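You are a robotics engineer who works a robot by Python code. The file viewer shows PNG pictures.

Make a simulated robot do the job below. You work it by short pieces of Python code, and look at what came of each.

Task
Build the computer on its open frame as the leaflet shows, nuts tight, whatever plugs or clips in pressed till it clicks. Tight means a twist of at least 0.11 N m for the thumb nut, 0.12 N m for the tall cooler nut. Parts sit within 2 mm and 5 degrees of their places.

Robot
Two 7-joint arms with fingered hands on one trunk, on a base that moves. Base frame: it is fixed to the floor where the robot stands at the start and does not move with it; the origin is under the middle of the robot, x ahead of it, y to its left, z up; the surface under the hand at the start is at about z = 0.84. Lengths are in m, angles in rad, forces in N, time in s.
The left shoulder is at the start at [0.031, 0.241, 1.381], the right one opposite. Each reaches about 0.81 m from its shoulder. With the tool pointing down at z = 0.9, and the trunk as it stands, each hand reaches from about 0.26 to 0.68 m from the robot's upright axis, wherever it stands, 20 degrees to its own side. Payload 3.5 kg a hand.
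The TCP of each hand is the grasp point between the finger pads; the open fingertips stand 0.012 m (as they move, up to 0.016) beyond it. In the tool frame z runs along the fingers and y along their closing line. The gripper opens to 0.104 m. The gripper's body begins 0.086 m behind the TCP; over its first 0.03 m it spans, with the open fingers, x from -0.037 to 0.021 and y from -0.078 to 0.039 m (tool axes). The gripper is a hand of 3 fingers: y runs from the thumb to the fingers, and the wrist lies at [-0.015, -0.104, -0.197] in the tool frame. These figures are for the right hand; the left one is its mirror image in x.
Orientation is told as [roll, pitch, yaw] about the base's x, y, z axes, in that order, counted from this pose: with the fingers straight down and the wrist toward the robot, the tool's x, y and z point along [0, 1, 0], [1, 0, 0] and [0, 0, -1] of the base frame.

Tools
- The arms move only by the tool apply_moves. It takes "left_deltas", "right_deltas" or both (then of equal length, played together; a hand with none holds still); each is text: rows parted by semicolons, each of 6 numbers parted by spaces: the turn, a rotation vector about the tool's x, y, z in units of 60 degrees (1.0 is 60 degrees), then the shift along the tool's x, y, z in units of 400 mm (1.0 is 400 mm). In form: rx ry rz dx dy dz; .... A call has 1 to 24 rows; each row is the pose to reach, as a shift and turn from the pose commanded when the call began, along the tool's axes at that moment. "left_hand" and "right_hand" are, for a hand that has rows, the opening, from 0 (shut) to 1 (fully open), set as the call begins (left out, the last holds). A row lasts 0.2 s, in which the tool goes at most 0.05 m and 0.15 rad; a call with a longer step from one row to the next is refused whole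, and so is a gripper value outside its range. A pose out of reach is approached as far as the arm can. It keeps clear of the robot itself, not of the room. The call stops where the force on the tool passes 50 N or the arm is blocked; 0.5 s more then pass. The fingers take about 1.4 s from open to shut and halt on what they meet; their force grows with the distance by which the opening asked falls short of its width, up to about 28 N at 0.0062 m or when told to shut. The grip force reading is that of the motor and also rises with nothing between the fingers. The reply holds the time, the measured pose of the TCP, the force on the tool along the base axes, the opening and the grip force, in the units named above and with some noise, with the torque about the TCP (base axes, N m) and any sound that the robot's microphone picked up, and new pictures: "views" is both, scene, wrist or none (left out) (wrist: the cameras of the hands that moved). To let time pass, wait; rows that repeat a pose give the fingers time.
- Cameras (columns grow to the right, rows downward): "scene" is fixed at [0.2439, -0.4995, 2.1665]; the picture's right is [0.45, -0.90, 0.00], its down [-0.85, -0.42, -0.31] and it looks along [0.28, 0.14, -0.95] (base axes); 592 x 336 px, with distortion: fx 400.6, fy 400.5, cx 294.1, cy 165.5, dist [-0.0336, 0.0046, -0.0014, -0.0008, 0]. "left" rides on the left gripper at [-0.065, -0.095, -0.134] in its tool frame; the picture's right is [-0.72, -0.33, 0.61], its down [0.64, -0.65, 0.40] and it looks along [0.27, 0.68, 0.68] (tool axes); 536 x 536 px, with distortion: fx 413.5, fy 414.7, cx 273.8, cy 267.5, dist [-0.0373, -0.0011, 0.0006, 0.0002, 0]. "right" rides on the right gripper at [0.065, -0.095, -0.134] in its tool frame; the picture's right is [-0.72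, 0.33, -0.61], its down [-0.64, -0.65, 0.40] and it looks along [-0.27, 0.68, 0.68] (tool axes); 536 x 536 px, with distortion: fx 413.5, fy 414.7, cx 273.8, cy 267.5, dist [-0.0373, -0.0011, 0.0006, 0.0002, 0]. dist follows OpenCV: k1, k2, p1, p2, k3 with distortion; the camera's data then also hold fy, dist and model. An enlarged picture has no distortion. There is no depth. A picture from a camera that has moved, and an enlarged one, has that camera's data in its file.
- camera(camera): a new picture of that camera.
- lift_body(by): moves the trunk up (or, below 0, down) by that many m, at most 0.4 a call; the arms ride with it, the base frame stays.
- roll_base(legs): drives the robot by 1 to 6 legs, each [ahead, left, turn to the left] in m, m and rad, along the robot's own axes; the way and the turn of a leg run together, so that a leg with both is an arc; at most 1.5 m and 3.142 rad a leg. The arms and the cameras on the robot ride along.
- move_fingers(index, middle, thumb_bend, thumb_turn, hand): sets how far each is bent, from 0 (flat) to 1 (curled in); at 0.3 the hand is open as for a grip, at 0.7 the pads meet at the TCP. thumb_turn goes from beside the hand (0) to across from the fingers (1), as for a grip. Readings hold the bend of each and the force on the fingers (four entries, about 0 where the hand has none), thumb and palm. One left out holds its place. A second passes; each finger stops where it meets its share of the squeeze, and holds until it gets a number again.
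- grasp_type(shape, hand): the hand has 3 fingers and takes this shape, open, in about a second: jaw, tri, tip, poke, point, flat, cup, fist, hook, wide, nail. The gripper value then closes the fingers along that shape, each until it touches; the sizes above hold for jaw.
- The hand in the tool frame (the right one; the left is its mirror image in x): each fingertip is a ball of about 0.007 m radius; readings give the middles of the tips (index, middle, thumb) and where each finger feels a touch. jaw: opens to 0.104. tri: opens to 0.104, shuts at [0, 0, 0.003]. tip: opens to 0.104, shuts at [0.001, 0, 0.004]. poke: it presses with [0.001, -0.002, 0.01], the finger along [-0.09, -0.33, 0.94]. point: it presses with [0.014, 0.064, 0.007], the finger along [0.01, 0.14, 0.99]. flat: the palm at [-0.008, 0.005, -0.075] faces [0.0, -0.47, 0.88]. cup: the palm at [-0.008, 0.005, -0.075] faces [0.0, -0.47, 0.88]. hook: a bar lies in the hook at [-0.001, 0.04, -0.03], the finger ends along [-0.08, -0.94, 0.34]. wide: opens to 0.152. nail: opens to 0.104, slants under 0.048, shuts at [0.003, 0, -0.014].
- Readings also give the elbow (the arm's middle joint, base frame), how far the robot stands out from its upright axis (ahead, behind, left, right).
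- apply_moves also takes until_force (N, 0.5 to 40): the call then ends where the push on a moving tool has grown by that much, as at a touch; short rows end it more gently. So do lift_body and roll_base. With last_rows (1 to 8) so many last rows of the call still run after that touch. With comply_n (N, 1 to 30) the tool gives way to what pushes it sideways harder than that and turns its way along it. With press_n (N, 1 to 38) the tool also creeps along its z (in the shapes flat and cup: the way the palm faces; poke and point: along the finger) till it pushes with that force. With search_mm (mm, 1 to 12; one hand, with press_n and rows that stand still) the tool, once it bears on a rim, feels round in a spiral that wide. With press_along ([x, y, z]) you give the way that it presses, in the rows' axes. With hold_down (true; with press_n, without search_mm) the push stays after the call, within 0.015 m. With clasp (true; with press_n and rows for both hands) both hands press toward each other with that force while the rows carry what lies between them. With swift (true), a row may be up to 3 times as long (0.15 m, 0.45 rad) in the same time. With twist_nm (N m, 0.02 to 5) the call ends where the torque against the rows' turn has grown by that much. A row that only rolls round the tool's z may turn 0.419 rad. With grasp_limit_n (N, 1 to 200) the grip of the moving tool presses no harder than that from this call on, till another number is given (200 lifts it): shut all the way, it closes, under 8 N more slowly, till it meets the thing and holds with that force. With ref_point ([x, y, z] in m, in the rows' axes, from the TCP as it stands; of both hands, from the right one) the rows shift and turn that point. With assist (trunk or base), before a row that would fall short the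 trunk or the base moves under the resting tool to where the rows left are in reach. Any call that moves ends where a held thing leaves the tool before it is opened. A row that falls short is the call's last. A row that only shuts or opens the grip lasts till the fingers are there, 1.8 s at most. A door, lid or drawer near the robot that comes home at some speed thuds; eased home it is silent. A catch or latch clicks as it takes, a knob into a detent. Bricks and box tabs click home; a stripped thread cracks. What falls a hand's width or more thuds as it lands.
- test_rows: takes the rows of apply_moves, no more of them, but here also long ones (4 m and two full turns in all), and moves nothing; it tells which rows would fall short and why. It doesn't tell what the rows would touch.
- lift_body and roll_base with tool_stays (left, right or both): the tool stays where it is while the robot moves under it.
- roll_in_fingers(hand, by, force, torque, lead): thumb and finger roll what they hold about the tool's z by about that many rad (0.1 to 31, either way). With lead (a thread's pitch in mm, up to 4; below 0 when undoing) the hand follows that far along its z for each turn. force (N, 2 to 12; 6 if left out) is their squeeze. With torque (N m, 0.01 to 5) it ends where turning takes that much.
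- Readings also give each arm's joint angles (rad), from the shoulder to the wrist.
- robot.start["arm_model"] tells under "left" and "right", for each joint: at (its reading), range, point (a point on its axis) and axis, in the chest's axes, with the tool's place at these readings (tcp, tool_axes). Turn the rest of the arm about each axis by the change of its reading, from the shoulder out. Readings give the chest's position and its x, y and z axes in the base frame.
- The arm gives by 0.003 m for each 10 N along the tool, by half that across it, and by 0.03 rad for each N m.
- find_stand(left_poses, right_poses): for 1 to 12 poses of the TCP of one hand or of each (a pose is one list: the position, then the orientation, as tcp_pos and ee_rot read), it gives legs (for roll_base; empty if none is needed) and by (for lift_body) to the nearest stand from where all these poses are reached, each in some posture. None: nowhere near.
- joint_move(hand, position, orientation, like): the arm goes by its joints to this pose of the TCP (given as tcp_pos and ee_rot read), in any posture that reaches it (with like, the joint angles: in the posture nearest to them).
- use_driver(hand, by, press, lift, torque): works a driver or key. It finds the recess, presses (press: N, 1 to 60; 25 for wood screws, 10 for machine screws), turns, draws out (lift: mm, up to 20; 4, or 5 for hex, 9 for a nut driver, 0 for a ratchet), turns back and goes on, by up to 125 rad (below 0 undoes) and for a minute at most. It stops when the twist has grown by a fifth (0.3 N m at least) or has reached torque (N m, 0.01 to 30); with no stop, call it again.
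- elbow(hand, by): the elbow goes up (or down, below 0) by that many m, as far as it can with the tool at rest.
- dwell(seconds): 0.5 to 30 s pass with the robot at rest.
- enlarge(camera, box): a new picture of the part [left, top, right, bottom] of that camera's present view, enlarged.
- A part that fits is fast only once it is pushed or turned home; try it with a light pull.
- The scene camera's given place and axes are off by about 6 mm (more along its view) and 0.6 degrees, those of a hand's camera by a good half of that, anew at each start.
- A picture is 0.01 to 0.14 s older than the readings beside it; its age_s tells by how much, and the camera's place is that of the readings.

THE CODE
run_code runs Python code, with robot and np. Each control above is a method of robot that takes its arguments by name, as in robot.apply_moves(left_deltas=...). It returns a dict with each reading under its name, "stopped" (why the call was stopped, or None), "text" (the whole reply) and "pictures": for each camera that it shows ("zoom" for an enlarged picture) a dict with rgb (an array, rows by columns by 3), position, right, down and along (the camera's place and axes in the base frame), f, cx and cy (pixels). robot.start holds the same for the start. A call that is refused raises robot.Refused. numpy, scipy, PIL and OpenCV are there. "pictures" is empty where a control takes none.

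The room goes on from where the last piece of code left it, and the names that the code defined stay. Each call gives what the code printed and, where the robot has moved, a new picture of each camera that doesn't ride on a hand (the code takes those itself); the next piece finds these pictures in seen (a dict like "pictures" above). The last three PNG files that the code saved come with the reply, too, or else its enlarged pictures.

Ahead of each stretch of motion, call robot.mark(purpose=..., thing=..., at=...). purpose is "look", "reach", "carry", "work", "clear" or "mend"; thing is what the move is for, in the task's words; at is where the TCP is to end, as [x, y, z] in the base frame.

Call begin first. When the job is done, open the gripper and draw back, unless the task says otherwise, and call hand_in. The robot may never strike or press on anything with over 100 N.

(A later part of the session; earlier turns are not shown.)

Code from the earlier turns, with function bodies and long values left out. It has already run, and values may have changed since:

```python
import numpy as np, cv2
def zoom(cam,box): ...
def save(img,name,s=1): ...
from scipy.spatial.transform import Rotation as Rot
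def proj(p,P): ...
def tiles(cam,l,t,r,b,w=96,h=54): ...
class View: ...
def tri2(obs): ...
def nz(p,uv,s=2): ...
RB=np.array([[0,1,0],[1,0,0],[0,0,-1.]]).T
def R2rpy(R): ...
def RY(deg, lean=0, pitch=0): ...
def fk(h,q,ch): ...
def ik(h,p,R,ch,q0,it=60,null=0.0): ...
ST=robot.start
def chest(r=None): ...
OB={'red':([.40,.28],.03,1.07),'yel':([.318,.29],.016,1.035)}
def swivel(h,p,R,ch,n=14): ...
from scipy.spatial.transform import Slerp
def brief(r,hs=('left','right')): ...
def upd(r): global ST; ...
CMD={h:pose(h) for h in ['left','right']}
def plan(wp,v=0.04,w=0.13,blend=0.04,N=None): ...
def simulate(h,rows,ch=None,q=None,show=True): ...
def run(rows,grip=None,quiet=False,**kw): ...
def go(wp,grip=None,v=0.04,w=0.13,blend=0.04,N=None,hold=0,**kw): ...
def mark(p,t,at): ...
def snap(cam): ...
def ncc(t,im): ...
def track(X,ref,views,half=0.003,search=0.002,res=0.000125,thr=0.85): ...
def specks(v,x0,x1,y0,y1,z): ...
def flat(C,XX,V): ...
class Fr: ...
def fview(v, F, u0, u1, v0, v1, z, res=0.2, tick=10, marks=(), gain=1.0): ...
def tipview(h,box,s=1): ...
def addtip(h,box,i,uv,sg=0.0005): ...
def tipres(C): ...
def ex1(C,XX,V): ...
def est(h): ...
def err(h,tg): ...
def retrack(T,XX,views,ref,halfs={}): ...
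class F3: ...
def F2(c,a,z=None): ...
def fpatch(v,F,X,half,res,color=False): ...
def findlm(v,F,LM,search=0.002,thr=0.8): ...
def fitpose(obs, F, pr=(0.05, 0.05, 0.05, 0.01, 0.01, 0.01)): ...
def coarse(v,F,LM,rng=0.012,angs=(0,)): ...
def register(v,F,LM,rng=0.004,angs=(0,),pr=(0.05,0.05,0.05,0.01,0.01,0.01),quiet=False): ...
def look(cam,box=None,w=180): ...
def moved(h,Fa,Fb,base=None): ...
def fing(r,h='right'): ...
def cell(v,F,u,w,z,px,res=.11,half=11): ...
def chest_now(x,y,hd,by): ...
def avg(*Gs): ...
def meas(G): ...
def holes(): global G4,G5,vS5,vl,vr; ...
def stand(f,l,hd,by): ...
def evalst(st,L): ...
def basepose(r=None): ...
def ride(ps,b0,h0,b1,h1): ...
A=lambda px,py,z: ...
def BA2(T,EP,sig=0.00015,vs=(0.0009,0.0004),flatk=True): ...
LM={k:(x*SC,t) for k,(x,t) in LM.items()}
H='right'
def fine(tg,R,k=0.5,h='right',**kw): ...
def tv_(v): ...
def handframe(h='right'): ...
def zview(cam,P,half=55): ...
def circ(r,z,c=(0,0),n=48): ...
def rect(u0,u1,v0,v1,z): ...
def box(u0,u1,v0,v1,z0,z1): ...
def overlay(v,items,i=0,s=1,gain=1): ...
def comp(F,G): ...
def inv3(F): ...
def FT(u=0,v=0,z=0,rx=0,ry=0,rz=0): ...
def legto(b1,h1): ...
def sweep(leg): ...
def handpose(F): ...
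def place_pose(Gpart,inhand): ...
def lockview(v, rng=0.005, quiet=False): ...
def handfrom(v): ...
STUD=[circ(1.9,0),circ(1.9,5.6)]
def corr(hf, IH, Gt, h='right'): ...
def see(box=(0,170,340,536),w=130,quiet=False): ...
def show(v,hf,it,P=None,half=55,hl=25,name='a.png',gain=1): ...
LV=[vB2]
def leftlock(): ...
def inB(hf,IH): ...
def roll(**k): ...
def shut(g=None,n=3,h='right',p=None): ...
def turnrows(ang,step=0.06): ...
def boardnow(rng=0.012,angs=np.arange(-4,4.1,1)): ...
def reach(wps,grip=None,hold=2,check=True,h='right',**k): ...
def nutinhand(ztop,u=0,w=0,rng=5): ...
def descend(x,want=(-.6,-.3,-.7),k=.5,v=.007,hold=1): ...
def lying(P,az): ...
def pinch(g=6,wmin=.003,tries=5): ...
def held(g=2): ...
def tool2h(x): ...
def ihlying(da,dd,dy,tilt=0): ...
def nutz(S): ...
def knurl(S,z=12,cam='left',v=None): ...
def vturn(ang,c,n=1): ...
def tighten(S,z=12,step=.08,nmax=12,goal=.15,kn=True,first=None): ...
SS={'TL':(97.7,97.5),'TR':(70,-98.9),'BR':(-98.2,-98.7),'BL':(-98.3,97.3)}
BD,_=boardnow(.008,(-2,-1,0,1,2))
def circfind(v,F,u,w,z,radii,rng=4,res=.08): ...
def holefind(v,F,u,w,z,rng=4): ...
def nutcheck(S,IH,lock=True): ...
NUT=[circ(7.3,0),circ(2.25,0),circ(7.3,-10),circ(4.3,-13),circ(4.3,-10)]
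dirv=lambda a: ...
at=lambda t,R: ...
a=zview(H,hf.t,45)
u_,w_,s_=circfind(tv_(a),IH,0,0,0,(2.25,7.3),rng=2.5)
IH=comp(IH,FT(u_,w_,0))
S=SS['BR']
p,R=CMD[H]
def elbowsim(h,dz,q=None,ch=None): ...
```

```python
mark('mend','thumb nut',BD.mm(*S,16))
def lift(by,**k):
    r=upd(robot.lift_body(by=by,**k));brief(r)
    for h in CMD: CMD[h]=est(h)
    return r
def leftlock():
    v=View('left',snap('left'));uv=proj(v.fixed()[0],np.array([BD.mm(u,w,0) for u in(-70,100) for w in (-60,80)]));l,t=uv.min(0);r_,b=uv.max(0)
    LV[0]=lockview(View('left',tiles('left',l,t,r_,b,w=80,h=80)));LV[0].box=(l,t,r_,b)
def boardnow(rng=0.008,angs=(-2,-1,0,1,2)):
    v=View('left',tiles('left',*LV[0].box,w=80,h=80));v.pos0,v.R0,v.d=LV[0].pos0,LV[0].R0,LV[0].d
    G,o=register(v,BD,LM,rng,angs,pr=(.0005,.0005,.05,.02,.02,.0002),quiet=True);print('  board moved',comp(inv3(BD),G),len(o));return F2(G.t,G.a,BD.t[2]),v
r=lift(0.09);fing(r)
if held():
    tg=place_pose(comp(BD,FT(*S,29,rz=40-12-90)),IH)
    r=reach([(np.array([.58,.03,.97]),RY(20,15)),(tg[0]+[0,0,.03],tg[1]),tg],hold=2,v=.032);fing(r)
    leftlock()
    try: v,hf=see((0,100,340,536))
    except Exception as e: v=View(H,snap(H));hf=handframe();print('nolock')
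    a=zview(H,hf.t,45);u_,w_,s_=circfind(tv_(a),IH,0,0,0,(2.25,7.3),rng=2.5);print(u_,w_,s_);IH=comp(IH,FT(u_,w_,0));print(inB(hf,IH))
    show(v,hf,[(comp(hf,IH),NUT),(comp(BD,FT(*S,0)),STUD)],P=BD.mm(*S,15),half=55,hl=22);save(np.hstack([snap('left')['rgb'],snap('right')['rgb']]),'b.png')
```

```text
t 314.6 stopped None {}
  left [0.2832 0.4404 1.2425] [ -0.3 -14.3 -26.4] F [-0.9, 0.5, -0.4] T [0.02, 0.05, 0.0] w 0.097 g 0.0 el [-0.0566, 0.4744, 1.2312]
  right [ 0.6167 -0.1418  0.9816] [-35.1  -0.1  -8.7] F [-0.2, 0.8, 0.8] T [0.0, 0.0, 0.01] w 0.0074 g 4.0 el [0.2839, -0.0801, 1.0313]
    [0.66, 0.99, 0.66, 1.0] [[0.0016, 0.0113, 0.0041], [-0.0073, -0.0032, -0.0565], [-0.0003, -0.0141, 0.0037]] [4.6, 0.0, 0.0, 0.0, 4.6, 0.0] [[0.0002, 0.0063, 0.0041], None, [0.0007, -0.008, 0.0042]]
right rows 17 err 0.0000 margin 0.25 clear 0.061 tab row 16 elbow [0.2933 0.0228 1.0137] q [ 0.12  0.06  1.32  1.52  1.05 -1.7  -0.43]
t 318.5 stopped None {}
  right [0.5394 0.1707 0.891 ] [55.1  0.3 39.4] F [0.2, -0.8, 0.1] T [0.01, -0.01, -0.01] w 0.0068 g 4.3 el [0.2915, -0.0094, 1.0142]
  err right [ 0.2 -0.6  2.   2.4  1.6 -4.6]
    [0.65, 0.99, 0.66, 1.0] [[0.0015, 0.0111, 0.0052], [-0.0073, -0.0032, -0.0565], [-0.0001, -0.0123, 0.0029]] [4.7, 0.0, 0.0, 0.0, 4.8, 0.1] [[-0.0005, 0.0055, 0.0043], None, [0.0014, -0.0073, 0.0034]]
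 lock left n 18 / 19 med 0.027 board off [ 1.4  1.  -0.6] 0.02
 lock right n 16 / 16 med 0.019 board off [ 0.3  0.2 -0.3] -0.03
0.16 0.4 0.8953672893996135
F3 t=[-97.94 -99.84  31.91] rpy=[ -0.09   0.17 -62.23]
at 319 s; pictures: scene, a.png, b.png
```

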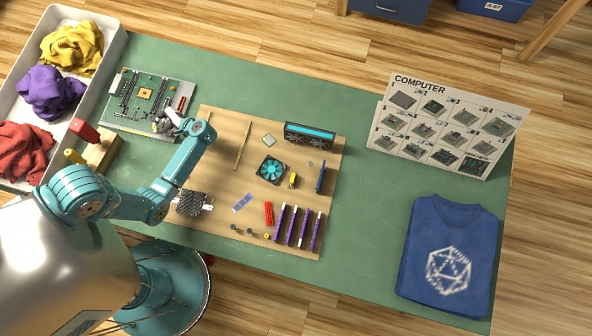

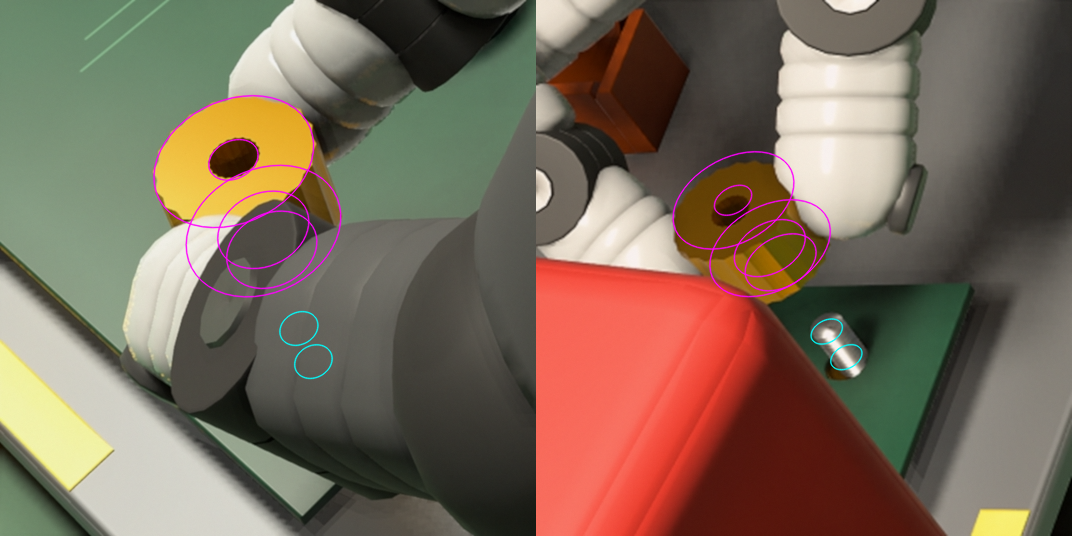

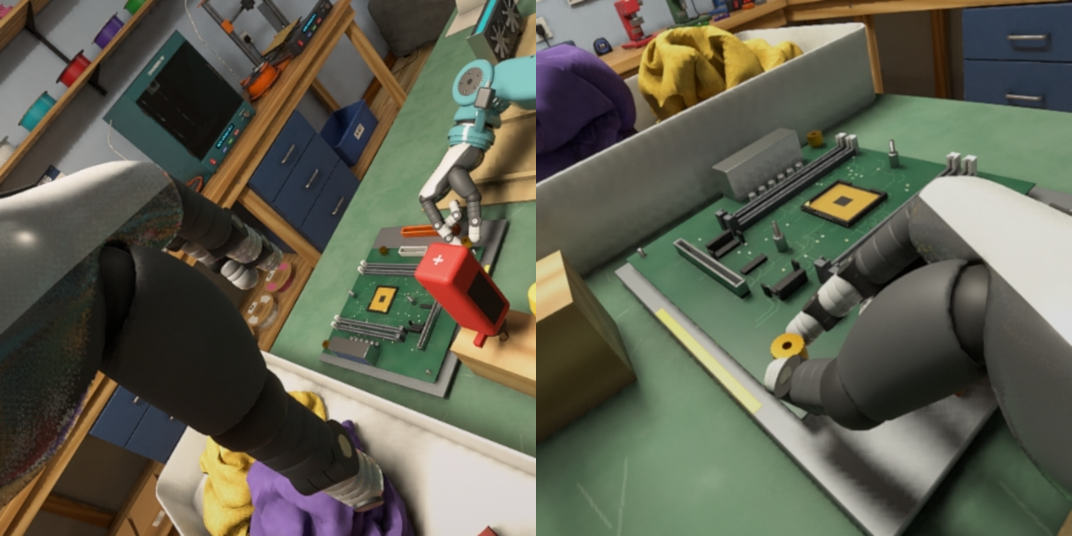

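```python
import inspect
names=[n for n,o in globals().items() if inspect.isfunction(o) and not n.startswith('_')]
srcs={}
for n in names:
    try: srcs[n]=inspect.getsource(globals()[n])
    except Exception as e: srcs[n]='# '+n+'\n'
allsrc=''.join(srcs[n] for n in names);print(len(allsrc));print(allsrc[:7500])
```

```text
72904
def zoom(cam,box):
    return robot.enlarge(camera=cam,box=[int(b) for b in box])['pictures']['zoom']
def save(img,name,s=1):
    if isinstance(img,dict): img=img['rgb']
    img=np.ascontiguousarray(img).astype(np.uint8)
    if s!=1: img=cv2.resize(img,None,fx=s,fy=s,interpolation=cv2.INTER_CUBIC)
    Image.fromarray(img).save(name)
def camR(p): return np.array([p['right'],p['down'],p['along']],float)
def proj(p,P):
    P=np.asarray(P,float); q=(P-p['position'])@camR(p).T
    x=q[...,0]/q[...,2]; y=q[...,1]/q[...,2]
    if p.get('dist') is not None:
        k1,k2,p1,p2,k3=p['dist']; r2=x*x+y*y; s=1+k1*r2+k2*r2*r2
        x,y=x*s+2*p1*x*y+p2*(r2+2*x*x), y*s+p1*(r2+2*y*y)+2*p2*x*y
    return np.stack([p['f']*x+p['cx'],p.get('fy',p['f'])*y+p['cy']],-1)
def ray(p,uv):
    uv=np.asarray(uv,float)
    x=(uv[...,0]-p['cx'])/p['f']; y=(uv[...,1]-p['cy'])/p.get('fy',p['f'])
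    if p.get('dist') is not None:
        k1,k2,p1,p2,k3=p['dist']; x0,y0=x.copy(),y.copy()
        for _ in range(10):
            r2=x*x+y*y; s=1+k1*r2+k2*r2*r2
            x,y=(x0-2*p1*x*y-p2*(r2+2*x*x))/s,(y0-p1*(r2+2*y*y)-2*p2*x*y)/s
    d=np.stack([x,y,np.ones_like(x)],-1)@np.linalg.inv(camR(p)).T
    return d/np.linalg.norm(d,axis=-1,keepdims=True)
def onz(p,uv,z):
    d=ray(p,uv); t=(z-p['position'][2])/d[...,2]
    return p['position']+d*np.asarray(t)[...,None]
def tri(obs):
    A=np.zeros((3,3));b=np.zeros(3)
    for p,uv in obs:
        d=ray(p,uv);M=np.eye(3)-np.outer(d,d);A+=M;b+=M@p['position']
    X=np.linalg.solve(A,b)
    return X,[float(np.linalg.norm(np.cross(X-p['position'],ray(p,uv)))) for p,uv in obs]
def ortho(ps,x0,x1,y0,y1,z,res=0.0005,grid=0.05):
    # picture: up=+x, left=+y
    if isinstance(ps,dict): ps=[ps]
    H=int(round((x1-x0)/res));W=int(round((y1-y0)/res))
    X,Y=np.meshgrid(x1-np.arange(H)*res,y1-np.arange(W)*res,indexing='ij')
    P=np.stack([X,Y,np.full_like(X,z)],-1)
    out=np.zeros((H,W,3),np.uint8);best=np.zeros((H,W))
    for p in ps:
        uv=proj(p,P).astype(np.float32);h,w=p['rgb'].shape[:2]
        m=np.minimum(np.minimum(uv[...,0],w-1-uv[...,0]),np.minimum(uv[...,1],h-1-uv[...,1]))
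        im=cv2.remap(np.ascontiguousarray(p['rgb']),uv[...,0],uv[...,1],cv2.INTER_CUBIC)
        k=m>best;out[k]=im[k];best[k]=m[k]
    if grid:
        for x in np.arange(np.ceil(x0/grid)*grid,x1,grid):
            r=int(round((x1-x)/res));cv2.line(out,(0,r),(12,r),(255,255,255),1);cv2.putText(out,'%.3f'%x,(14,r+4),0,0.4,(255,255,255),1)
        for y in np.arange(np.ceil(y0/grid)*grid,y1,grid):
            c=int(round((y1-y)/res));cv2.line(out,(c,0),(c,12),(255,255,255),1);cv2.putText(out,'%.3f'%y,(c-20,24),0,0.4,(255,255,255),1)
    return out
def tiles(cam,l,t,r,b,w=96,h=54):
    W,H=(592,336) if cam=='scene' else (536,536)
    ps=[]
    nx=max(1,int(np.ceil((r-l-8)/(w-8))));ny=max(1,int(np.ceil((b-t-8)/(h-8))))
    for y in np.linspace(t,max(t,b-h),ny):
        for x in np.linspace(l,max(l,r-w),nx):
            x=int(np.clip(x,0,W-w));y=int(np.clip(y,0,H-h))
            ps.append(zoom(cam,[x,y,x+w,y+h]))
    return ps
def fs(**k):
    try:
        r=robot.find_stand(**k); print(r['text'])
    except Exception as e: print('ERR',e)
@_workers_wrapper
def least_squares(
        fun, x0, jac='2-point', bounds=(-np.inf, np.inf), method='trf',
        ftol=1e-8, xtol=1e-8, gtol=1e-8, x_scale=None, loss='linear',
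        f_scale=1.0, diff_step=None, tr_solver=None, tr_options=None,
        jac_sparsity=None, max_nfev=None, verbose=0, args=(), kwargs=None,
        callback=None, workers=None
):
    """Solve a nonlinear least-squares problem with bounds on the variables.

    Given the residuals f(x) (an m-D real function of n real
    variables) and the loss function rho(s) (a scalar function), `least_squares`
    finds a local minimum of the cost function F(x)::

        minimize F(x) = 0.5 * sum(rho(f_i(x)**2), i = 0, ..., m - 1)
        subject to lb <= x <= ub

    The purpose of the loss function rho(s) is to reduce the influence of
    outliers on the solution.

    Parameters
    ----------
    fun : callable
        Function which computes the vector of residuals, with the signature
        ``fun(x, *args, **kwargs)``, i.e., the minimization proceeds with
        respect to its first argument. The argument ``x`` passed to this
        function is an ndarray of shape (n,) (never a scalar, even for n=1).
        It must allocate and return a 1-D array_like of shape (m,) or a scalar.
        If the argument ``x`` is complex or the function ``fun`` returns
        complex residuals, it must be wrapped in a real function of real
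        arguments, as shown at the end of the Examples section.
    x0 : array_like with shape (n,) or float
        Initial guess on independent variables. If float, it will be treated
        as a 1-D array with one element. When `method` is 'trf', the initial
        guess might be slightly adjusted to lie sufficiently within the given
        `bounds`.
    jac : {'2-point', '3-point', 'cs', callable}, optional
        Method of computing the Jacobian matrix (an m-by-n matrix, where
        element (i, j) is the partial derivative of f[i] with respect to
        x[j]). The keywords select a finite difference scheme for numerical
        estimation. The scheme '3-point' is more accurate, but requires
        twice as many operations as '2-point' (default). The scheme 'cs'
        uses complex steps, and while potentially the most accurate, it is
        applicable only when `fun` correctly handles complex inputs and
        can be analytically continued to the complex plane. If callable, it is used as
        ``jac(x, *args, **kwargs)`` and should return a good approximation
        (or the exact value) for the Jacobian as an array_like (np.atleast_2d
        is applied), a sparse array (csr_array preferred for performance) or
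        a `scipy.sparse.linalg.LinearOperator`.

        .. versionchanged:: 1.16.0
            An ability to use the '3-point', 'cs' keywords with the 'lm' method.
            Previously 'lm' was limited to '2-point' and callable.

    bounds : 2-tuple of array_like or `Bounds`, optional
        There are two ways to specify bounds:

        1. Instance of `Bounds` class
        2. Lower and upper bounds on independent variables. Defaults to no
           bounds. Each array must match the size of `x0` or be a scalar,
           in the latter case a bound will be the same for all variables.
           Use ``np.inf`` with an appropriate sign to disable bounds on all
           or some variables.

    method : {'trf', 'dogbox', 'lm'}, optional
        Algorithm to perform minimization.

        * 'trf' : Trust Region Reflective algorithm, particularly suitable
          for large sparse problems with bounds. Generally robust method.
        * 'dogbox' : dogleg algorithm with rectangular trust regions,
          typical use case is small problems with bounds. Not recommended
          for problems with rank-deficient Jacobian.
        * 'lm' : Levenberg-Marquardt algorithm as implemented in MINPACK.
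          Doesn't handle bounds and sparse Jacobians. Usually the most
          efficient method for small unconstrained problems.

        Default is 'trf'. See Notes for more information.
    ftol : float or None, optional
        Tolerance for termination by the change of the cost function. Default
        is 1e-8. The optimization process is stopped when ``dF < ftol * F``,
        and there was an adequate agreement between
at 319 s; pictures: none, as the robot has not moved
```

```python
mine=[n for n in names if globals()[n].__module__==zoom.__module__]
i0=mine.index('fs');i1=mine.index('corr')
allsrc=''.join(srcs[n] for n in mine[i0+1:i1])
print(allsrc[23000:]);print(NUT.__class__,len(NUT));print(RB,IH,hf,inB(hf,IH));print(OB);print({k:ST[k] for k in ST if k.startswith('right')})
v,hf=see();a,b=show(v,hf,[(comp(hf,IH),NUT),(comp(BD,FT(*SS['BR'],0)),STUD)],half=55,hl=22)
```

```text
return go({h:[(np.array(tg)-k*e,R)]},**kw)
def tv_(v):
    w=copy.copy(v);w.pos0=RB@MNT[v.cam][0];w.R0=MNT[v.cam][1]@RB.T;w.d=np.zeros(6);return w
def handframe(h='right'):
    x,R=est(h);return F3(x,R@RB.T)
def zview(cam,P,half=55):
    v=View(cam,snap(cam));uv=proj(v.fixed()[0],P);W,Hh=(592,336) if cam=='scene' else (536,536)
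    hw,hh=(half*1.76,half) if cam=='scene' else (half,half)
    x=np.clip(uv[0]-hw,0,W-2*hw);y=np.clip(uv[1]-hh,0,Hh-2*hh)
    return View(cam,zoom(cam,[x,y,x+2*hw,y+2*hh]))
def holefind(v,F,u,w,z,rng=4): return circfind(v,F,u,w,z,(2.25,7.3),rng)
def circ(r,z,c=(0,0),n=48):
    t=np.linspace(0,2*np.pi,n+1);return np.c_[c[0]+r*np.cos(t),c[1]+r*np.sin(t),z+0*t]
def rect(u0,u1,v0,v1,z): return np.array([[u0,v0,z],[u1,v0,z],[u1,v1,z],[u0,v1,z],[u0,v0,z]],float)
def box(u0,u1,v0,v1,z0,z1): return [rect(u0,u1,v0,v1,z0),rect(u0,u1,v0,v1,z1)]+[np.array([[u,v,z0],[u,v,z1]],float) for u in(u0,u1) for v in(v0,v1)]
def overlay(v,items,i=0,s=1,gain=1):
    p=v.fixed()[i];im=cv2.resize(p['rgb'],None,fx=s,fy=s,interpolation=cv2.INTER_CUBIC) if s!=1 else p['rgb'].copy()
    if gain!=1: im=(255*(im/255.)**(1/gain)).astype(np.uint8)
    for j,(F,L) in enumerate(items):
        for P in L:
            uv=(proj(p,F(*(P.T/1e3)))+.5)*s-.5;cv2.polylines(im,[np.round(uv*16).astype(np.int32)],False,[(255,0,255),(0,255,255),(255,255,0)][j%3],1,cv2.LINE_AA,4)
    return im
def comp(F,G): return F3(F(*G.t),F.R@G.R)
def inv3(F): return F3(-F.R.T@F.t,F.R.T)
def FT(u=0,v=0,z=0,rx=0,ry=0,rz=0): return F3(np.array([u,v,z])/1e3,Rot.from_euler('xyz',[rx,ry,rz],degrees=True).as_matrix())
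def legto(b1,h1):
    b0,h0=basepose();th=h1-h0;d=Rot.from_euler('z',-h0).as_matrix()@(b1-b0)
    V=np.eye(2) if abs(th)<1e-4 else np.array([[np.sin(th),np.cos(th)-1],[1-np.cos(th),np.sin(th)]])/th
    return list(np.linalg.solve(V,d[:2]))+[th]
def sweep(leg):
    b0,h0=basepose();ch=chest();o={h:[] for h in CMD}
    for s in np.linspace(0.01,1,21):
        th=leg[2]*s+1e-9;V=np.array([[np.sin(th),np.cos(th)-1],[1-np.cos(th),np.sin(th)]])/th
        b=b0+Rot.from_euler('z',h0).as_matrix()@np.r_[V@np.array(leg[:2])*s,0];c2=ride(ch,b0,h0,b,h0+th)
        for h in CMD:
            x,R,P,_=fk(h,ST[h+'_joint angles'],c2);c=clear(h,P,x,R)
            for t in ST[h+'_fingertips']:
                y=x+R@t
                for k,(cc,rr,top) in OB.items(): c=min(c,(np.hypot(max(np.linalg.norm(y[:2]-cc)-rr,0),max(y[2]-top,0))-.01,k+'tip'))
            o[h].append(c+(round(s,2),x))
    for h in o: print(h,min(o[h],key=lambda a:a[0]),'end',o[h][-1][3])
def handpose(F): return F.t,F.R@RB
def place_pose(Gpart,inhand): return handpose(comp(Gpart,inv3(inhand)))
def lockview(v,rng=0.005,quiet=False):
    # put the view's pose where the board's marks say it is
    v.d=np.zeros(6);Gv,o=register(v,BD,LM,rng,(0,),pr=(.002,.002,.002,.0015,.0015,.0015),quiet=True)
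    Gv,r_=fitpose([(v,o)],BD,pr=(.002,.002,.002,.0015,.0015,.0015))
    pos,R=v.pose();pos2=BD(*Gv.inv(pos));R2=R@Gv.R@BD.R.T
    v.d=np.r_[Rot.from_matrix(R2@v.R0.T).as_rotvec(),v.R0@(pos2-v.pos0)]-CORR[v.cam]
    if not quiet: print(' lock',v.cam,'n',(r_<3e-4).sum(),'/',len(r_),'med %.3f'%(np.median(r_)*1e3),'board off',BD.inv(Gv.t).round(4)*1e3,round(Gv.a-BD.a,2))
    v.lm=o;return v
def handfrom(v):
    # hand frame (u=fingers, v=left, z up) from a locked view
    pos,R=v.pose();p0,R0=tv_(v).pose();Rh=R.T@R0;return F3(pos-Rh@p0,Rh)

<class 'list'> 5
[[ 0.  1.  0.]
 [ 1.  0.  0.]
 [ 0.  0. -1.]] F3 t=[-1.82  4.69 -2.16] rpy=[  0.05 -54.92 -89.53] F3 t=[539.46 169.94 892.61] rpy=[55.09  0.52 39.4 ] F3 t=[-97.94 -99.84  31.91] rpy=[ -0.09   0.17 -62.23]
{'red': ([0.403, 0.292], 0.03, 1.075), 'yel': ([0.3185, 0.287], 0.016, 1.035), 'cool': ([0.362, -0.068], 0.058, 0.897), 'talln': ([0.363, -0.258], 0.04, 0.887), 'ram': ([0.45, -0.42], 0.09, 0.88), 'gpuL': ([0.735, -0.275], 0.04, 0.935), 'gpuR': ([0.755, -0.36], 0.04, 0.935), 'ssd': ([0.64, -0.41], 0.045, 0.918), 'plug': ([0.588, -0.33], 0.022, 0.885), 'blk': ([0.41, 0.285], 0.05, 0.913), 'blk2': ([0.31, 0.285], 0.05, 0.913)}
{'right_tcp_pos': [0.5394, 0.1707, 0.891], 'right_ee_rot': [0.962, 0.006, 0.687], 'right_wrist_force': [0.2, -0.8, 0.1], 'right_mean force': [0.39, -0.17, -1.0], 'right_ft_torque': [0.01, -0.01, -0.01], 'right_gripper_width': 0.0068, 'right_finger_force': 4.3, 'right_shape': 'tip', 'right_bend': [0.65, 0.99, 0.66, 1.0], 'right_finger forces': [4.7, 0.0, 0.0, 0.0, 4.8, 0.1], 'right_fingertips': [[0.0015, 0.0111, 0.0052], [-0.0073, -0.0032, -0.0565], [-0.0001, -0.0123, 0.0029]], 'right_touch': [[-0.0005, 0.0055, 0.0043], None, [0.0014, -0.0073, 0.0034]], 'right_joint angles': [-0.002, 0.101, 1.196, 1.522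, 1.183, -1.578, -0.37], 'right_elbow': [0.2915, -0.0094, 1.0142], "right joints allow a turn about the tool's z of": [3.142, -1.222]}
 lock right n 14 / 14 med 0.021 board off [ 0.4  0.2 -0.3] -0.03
at 319 s; pictures: a.png
```

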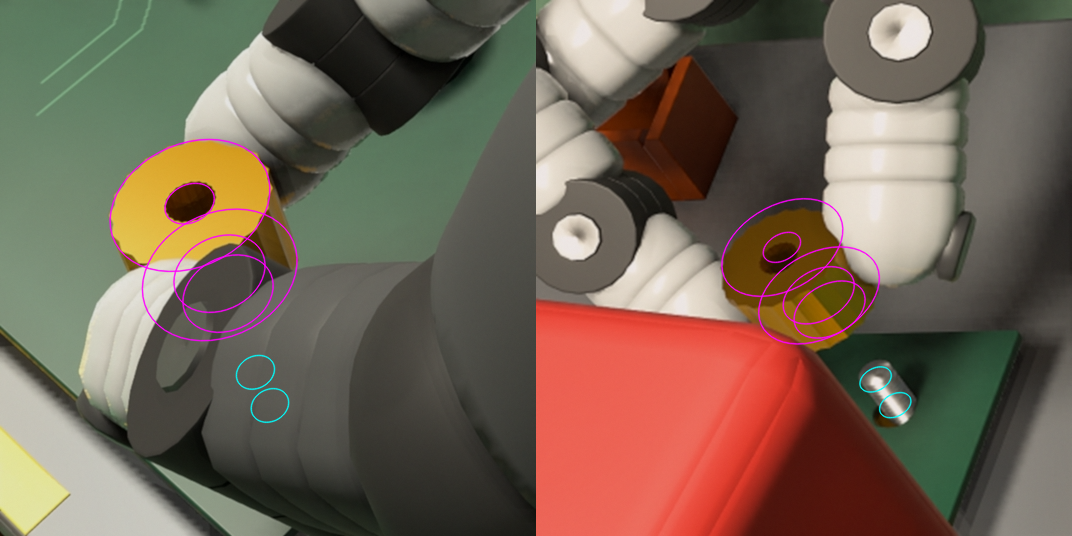

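```python
X,e=tri2([(a,nz(a.ps[0],(190,202),1)),(b,nz(b.ps[0],(779.5-536,256),1))]);print(BD.inv(X)*1e3,e*1e3)
print(BD.inv(b.onz(nz(b.ps[0],(876-536,377),1),BD.t[2]+.0078))*1e3)
print(SS,STUD[0][0],STUD[1][0],[n[0] for n in NUT])
save(np.hstack([fview(b,BD,-110,-86,-111,-87,7.0,res=.05,tick=2,marks=[(*SS['BR'],2)]),fview(b,BD,-110,-86,-111,-87,BD.inv(X)[2]*1e3,res=.05,tick=2,marks=[(*BD.inv(X)[:2]*1e3,7.3),(*BD.inv(X)[:2]*1e3,2.25)],gain=1.5)]),'a.png')
```

```text
[-97.5794 -99.1326  31.1246] [0.0174 0.0174]
[-99.7225 -97.4322   7.8   ]
{'TL': (97.7, 97.5), 'TR': (70, -98.9), 'BR': (-98.2, -98.7), 'BL': (-98.3, 97.3)} [1.9 0.  0. ] [1.9 0.  5.6] [array([7.3, 0. , 0. ]), array([2.25, 0.  , 0.  ]), array([  7.3,   0. , -10. ]), array([  4.3,   0. , -13. ]), array([  4.3,   0. , -10. ])]
at 319 s; pictures: a.png
```

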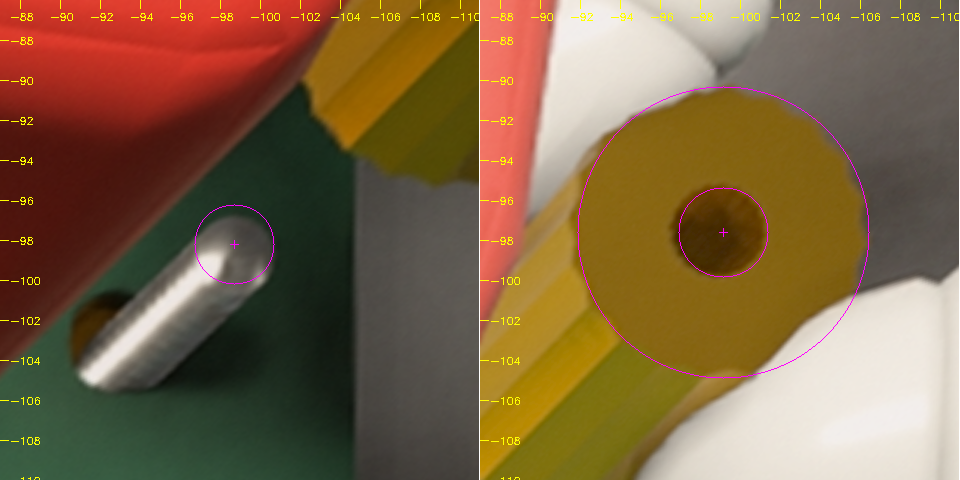

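```python
S=SS['BR']=(-98.4,-98.6)
IH=F3(hf.inv(X),IH.R);print(IH,inB(hf,IH))
rz=inB(hf,IH).a
tg=corr(hf,IH,comp(BD,FT(*S,21.8,rz=rz)));mark('carry','thumb nut',tg[0])
r=go({H:[tg]},v=.005,hold=1);fing(r)
v,hf=see();print(inB(hf,IH));a,b=show(v,hf,[(comp(hf,IH),NUT),(comp(BD,FT(*S,0)),STUD)],half=55,hl=22)
```

```text
F3 t=[-1.11  4.27 -3.03] rpy=[  0.05 -54.92 -89.53] F3 t=[-97.58 -99.13  31.12] rpy=[ -0.09   0.16 -62.24]
t 319.6 stopped None {}
  right [0.5391 0.1709 0.8814] [55.1  0.4 39.4] F [-0.3, 0.3, 0.1] T [0.04, 0.01, 0.03] w 0.0069 g 3.4 el [0.291, -0.0101, 1.0169]
    [0.65, 0.99, 0.66, 1.0] [[0.0015, 0.0111, 0.0052], [-0.0073, -0.0032, -0.0565], [-0.0001, -0.0123, 0.0029]] [4.8, 0.0, 0.0, 0.0, 4.8, 0.0] [[-0.0001, 0.006, 0.004], None, [0.0017, -0.008, 0.0022]]
 lock right n 13 / 13 med 0.092 board off [ 1.1  0.2 -1. ] 0.11
F3 t=[-97.33 -98.37  21.99] rpy=[ -0.19   0.15 -62.37]
at 320 s; pictures: scene, a.png
```

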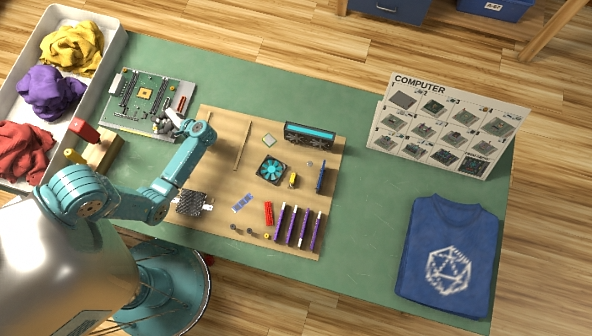

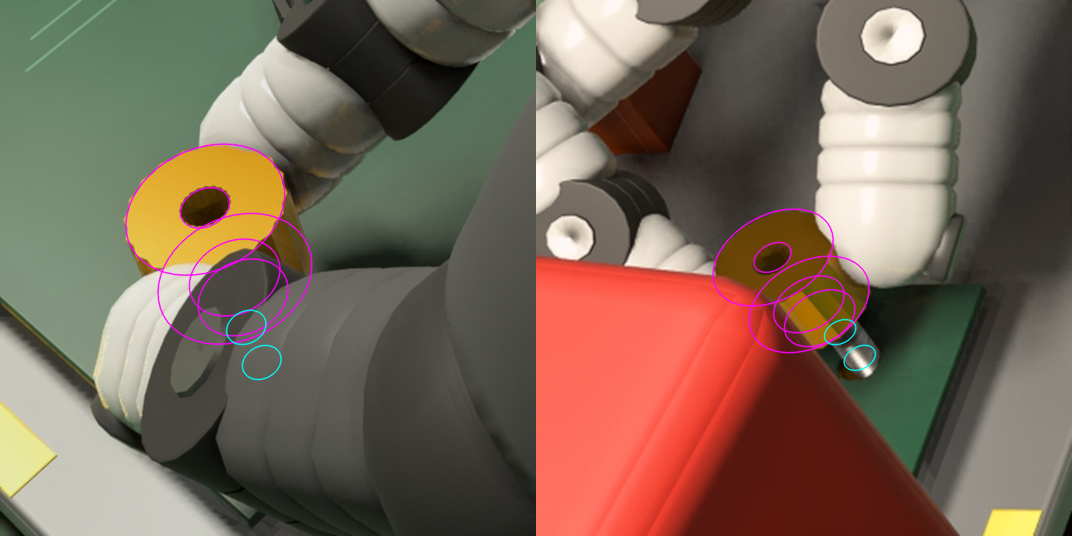

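```python
t1=corr(hf,IH,comp(BD,FT(S[0]-.1,S[1],21.3,rz=rz)));t2=corr(hf,IH,comp(BD,FT(S[0]-.1,S[1],15.3,rz=rz)))
rows=[t1,t1]+[(t1[0]+(t2[0]-t1[0])*k/4,t2[1]) for k in (1,2,3,4)]
r=run({H:rows},until_force=2.5);fing(r)
v,hf=see();print(inB(hf,IH));a,b=show(v,hf,[(comp(hf,IH),NUT),(comp(BD,FT(*S,0)),STUD)],half=55,hl=22)
```

```text
t 321.3 stopped None {}
  right [0.5373 0.1709 0.8746] [54.9 -0.1 39.9] F [-0.4, -0.4, 1.8] T [-0.01, -0.02, -0.01] w 0.007 g 4.1 el [0.2888, -0.0107, 1.0164]
    [0.65, 0.99, 0.66, 1.0] [[0.0015, 0.0111, 0.0052], [-0.0073, -0.0032, -0.0565], [0.0013, -0.0138, 0.0031]] [5.1, 0.1, 0.0, 0.0, 5.0, 0.0] [[-0.0006, 0.0056, 0.004], None, [0.0011, -0.0077, 0.0037]]
 lock right n 10 / 10 med 0.059 board off [ 1.   0.3 -0.4] 0.04
F3 t=[-98.83 -98.93  15.11] rpy=[  0.31   0.01 -61.83]
at 321 s; pictures: scene, a.png
```

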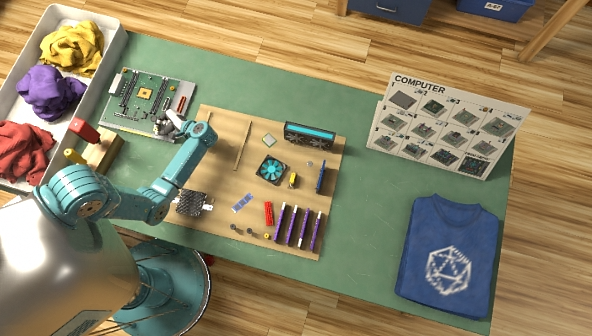

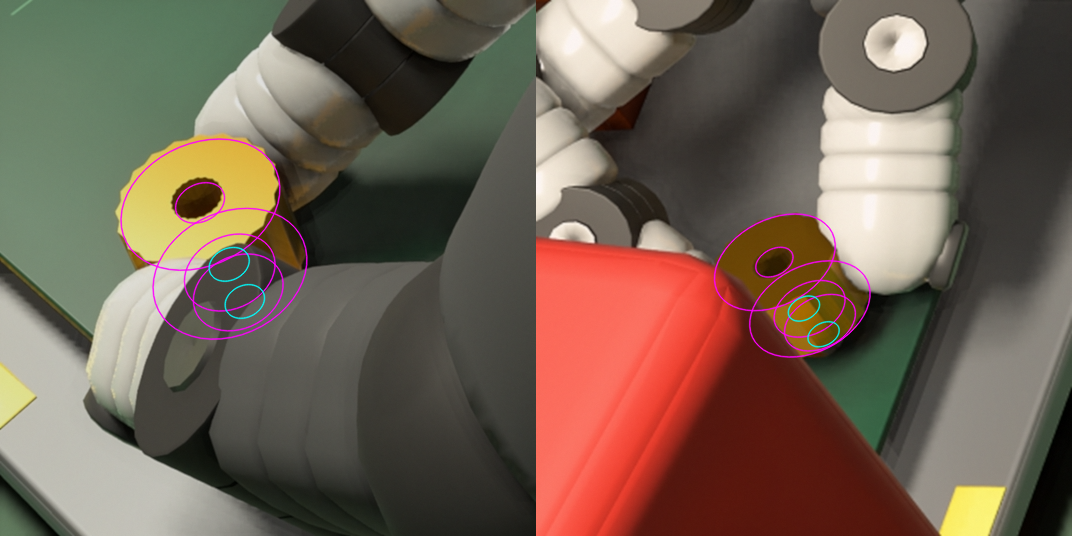

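```python
tg=place_pose(comp(BD,FT(*S,15.3,rz=35)),FT(-.6,0.2,0));tg=(tg[0]+BD.R@np.array([-.0005,-.0002,.0002]),tg[1])
mark('reach','thumb nut',tg[0])
c=BD.mm(*S,11)
p0,R0=CMD[H];sl=Slerp([0,1],Rot.from_matrix([R0,tg[1]]));l0=R0.T@(c-p0);l1=tg[1].T@(c-tg[0])
rows=[(p0,R0)]*2
for s in np.r_[.04,.13,.25,.38,.51,.64,.77,.89,.97,1,1]:
    R=sl(s).as_matrix();rows.append((c-R@(l0+(l1-l0)*s),R))
simulate(H,rows)
r=run({H:rows},grip={H:.25});fing(r)
v,hf=see();print(comp(inv3(BD),hf));a,b=show(v,hf,[(comp(BD,FT(*S,15.5)),NUT)],half=70,hl=30)
print(nutinhand(BD.t[2]+.0155)[1])
```

```text
right rows 13 err 0.0000 margin 0.32 clear 0.045 tab row 0 elbow [ 0.2208 -0.0126  1.0116] q [-0.13 -0.08  0.79  2.1   0.35 -1.32 -0.43]
t 324.9 stopped None {}
  right [0.536  0.1712 0.8816] [ 0.1 -0.1 46.7] F [0.2, 0.5, 0.8] T [0.0, 0.0, 0.0] w 0.0282 g 0.2 el [0.2573, -0.0788, 1.0241]
    [0.59, 0.93, 0.59, 1.0] [[0.001, 0.0215, 0.0035], [-0.0087, -0.0042, -0.0475], [-0.0001, -0.0211, 0.0028]] [0.1, 0.0, 0.0, 0.0, 0.0, 0.0] None
 lock right n 9 / 9 med 0.036 board off [ 0.   0.4 -0.4] 0.09
F3 t=[-97.06 -99.13  18.06] rpy=[ 0.03 -0.06 34.64]
  nut in hand -0.88 1.20 z -2.49 score 0.88
[-0.88    1.2    -2.4916]
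at 325 s; pictures: scene, a.png
```

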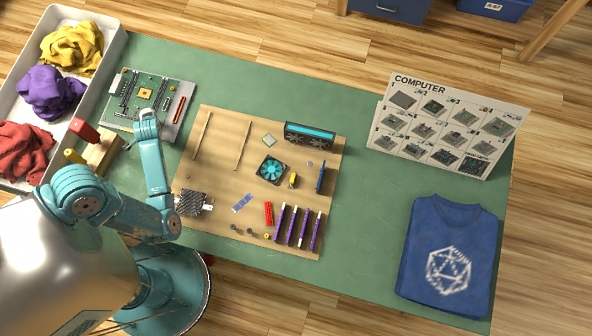

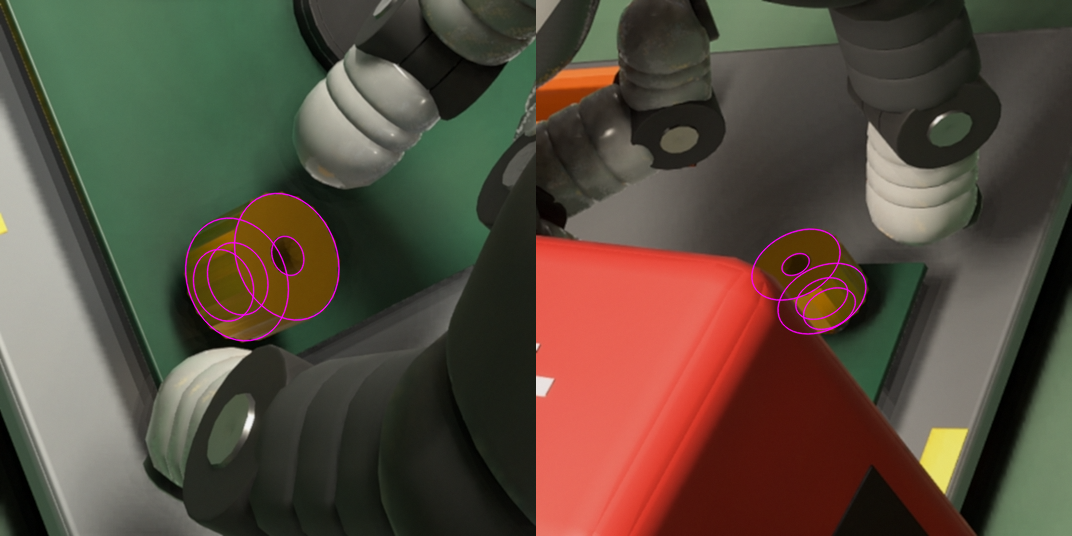

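```python
r=descend(np.array([-.88,1.2,-2.5]),want=(-.6,.2,0),hold=0)
x=nutinhand(BD.t[2]+.0155)[1]
if abs(x[1]-.3)<.8 and abs(x[2])<1.3:
    mark('work','thumb nut',CMD[H][0]-[0,0,.003])
    r=roll(by=21,lead=.7,force=6)
    b=nutz(S);print(knurl(S))
v,hf=see();print(comp(inv3(BD),hf));a,b=show(v,hf,[(comp(BD,FT(*S,12.3)),NUT)],half=70,hl=30)
```

```text
t 325.5 stopped None {}
  right [0.5346 0.1724 0.8786] [ 0.1  0.1 46.9] F [-0.5, 0.3, -0.1] T [0.04, 0.0, -0.04] w 0.0282 g 0.0 el [0.2579, -0.0852, 1.0282]
  nut in hand -0.40 1.20 z 0.54 score 0.87
 lock right n 9 / 10 med 0.031 board off [-0.9  0.  -1.3] 0.06
F3 t=[-98.36 -99.56  15.98] rpy=[ 0.05  0.06 34.92]
at 326 s; pictures: scene, a.png
```

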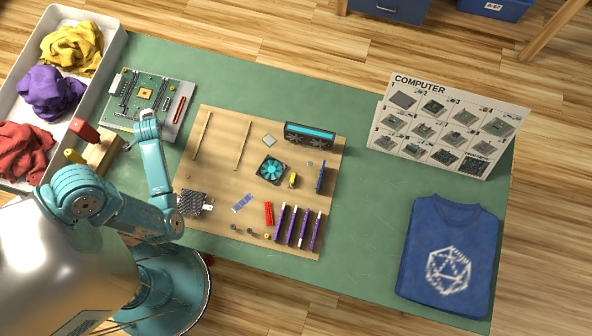

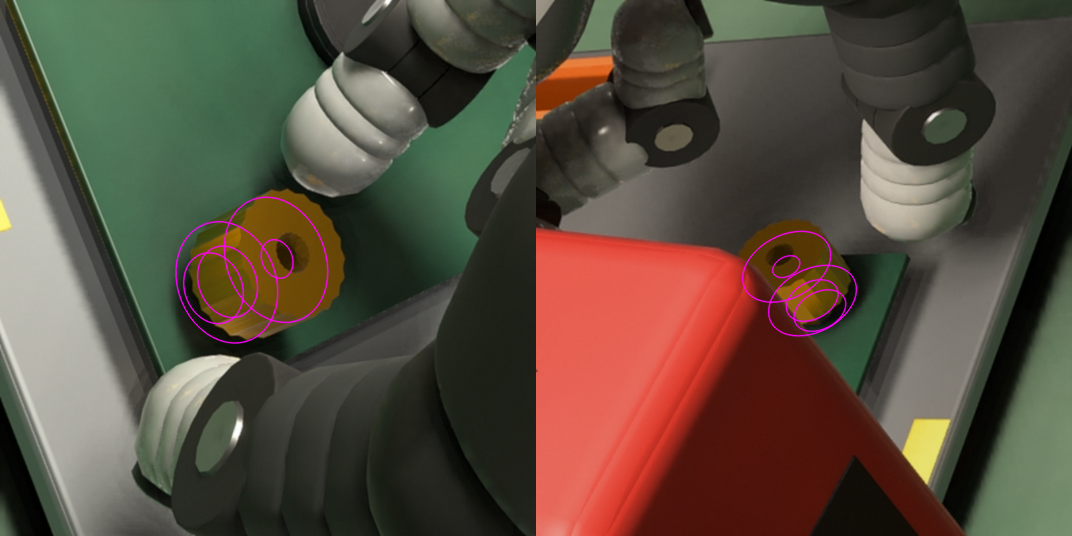

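```python
mark('work','thumb nut',CMD[H][0]-[0,0,.003])
r=roll(by=21,lead=.7,force=6)
b=nutz(S);print(knurl(S))
v,hf=see();print(comp(inv3(BD),hf));a,b=show(v,hf,[(comp(BD,FT(*S,12.3)),NUT)],half=70,hl=30)
```

```text
t 381.6 stopped None {}
  right [0.5344 0.1718 0.8767] [ 0.1 -0.1 46.9] F [-0.2, -0.4, 0.8] T [-0.01, 0.0, 0.01] w 0.0182 g 0.1 el [0.2578, -0.0844, 1.0284]
    [0.64, 0.96, 0.64, 1.0] [[0.0054, 0.015, 0.0035], [-0.0091, -0.0039, -0.0519], [-0.0055, -0.016, 0.0033]] [0.0, 0.0, 0.0, 0.1, 0.0, 0.0] None
['fingers rolled: 21.101', 'strokes: 27']
  nut top z 12.00 [[12.0, -98.4, -99.16, 0.71], [15.0, -100.48, -97.0, 0.71]]
(array([1.5, 1.3, 0.1]), np.float64(-4.0), -98.32, -99.16)
 lock right n 6 / 8 med 0.032 board off [-0.4  0.3 -1. ] 0.05
F3 t=[-98.12 -99.25  14.07] rpy=[ 0.1   0.02 34.89]
at 382 s; pictures: scene, a.png
```

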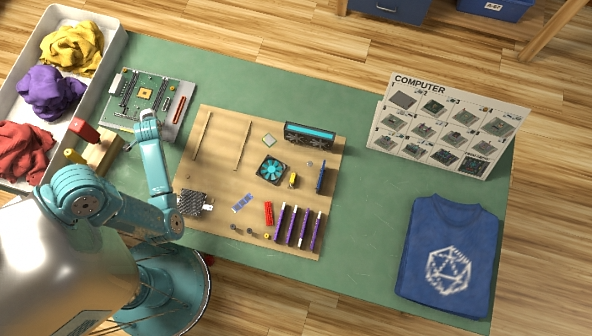

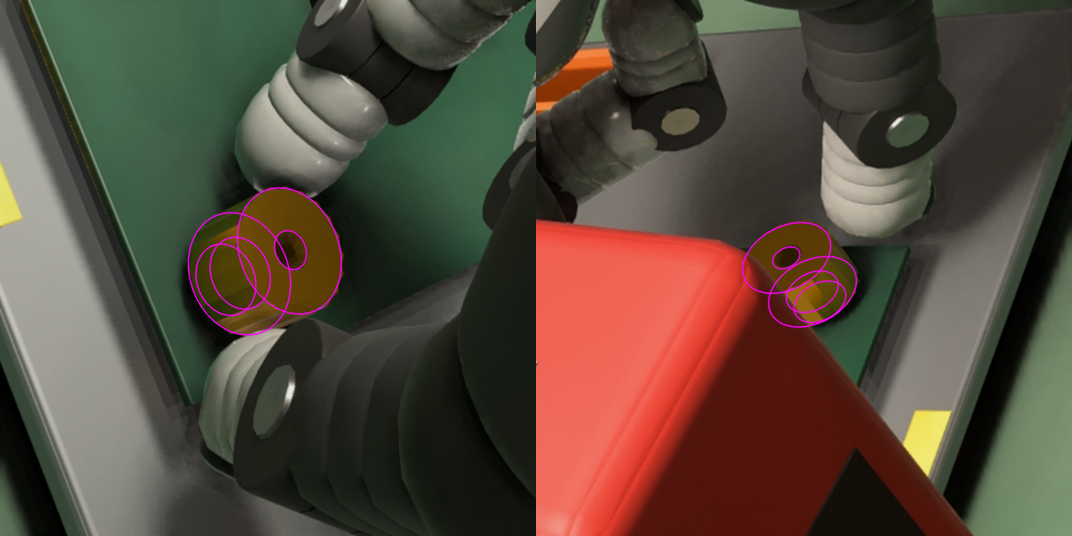

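```python
tg=place_pose(comp(BD,FT(*S,29,rz=65)),FT(0,0,0));mark('reach','thumb nut',BD.mm(*S,13))
p0,R0=CMD[H]
r=reach([(p0+[0,0,.009],R0@Rot.from_rotvec([0,0,-.1]).as_matrix()),tg],hold=0,v=.008)
r=upd(robot.grasp_type(shape='tri',hand=H));brief(r,[H]);fing(r)
v,hf=see();print(comp(inv3(BD),hf));save(v.ps[0],'a.png')
```

```text
right rows 6 err 0.0000 margin 0.42 clear 0.086 cool row 0 elbow [ 0.3264 -0.1264  1.0613] q [-0.4   0.42  0.6   1.99  0.92 -1.19 -0.54]
t 383.1 stopped None {}
  right [0.5364 0.1747 0.8921] [-0.1 -0.2 76.5] F [0.2, -0.1, -0.9] T [0.0, -0.01, 0.0] w 0.0198 g 0.2 el [0.3353, -0.1321, 1.0691]
  err right [ 1.6  1.1  0.1  2.4 -1.6 -5.3]
t 384.0 stopped None {}
  right [0.5362 0.1749 0.8921] [ 0.1 -0.2 76.5] F [-0.6, -0.5, 0.0] T [0.0, -0.01, 0.01] w 0.0936 g 0.0 el [0.3353, -0.1321, 1.0691]
    [0.32, 0.36, 0.34, 0.98] [[0.008, 0.0551, 0.0038], [-0.0098, 0.0518, 0.0043], [0.0008, -0.0562, 0.0027]] [0.0, 0.0, 0.0, 0.1, 0.0, 0.0] None
 lock right n 1 / 1 med 0.002 board off [-0.3  0.2  0.1] 0.0
F3 t=[-96.87 -97.96  29.44] rpy=[-0.02 -0.16 64.69]
at 384 s; pictures: scene, a.png
```

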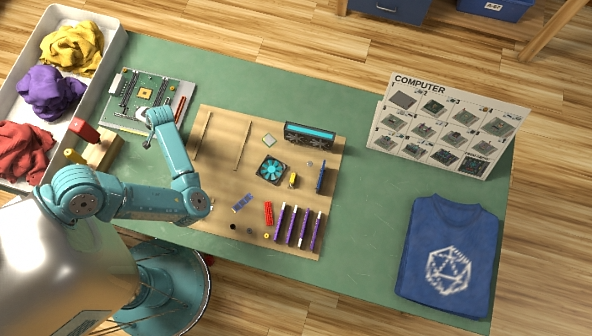

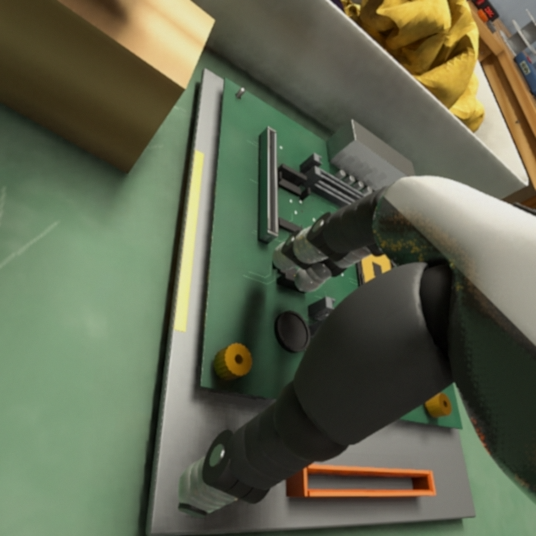

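```python
e=est(H)[0]-CMD[H][0]
tg=place_pose(comp(BD,FT(*S,12.8,rz=65)),FT(-.3,0.2,0));tg=(tg[0]-.4*e,tg[1]);p0=CMD[H][0]
rows=[(p0+(tg[0]-p0)*s,tg[1]) for s in (.05,.15,.35,.6,.85,1,1)]
r=run({H:rows},grip={H:.22});fing(r)
v,hf=see();print(comp(inv3(BD),hf),hf.inv(BD.mm(*S,12.2))*1e3);a,b=show(v,hf,[(comp(BD,FT(*S,12.2)),NUT)],half=70,hl=30)
```

```text
t 387.5 stopped None {}
  right [0.5353 0.174  0.8759] [ 0.1 -0.2 76.5] F [0.3, 0.3, 0.3] T [0.02, 0.0, 0.02] w 0.0217 g 0.1 el [0.3337, -0.1338, 1.0686]
    [0.62, 0.61, 0.62, 1.0] [[0.0081, 0.018, 0.0038], [-0.0086, 0.0185, 0.0048], [-0.0005, -0.019, 0.0032]] [0.1, 0.0, 0.0, 0.0, 0.0, 0.0] None
 lock right n 1 / 1 med 0.001 board off [-0.2  0.1  0.1] 0.0
F3 t=[-99.22 -99.7   13.58] rpy=[ 0.04 -0.2  64.63] [ 1.3447 -0.2681 -1.3858]
at 388 s; pictures: scene, a.png
```

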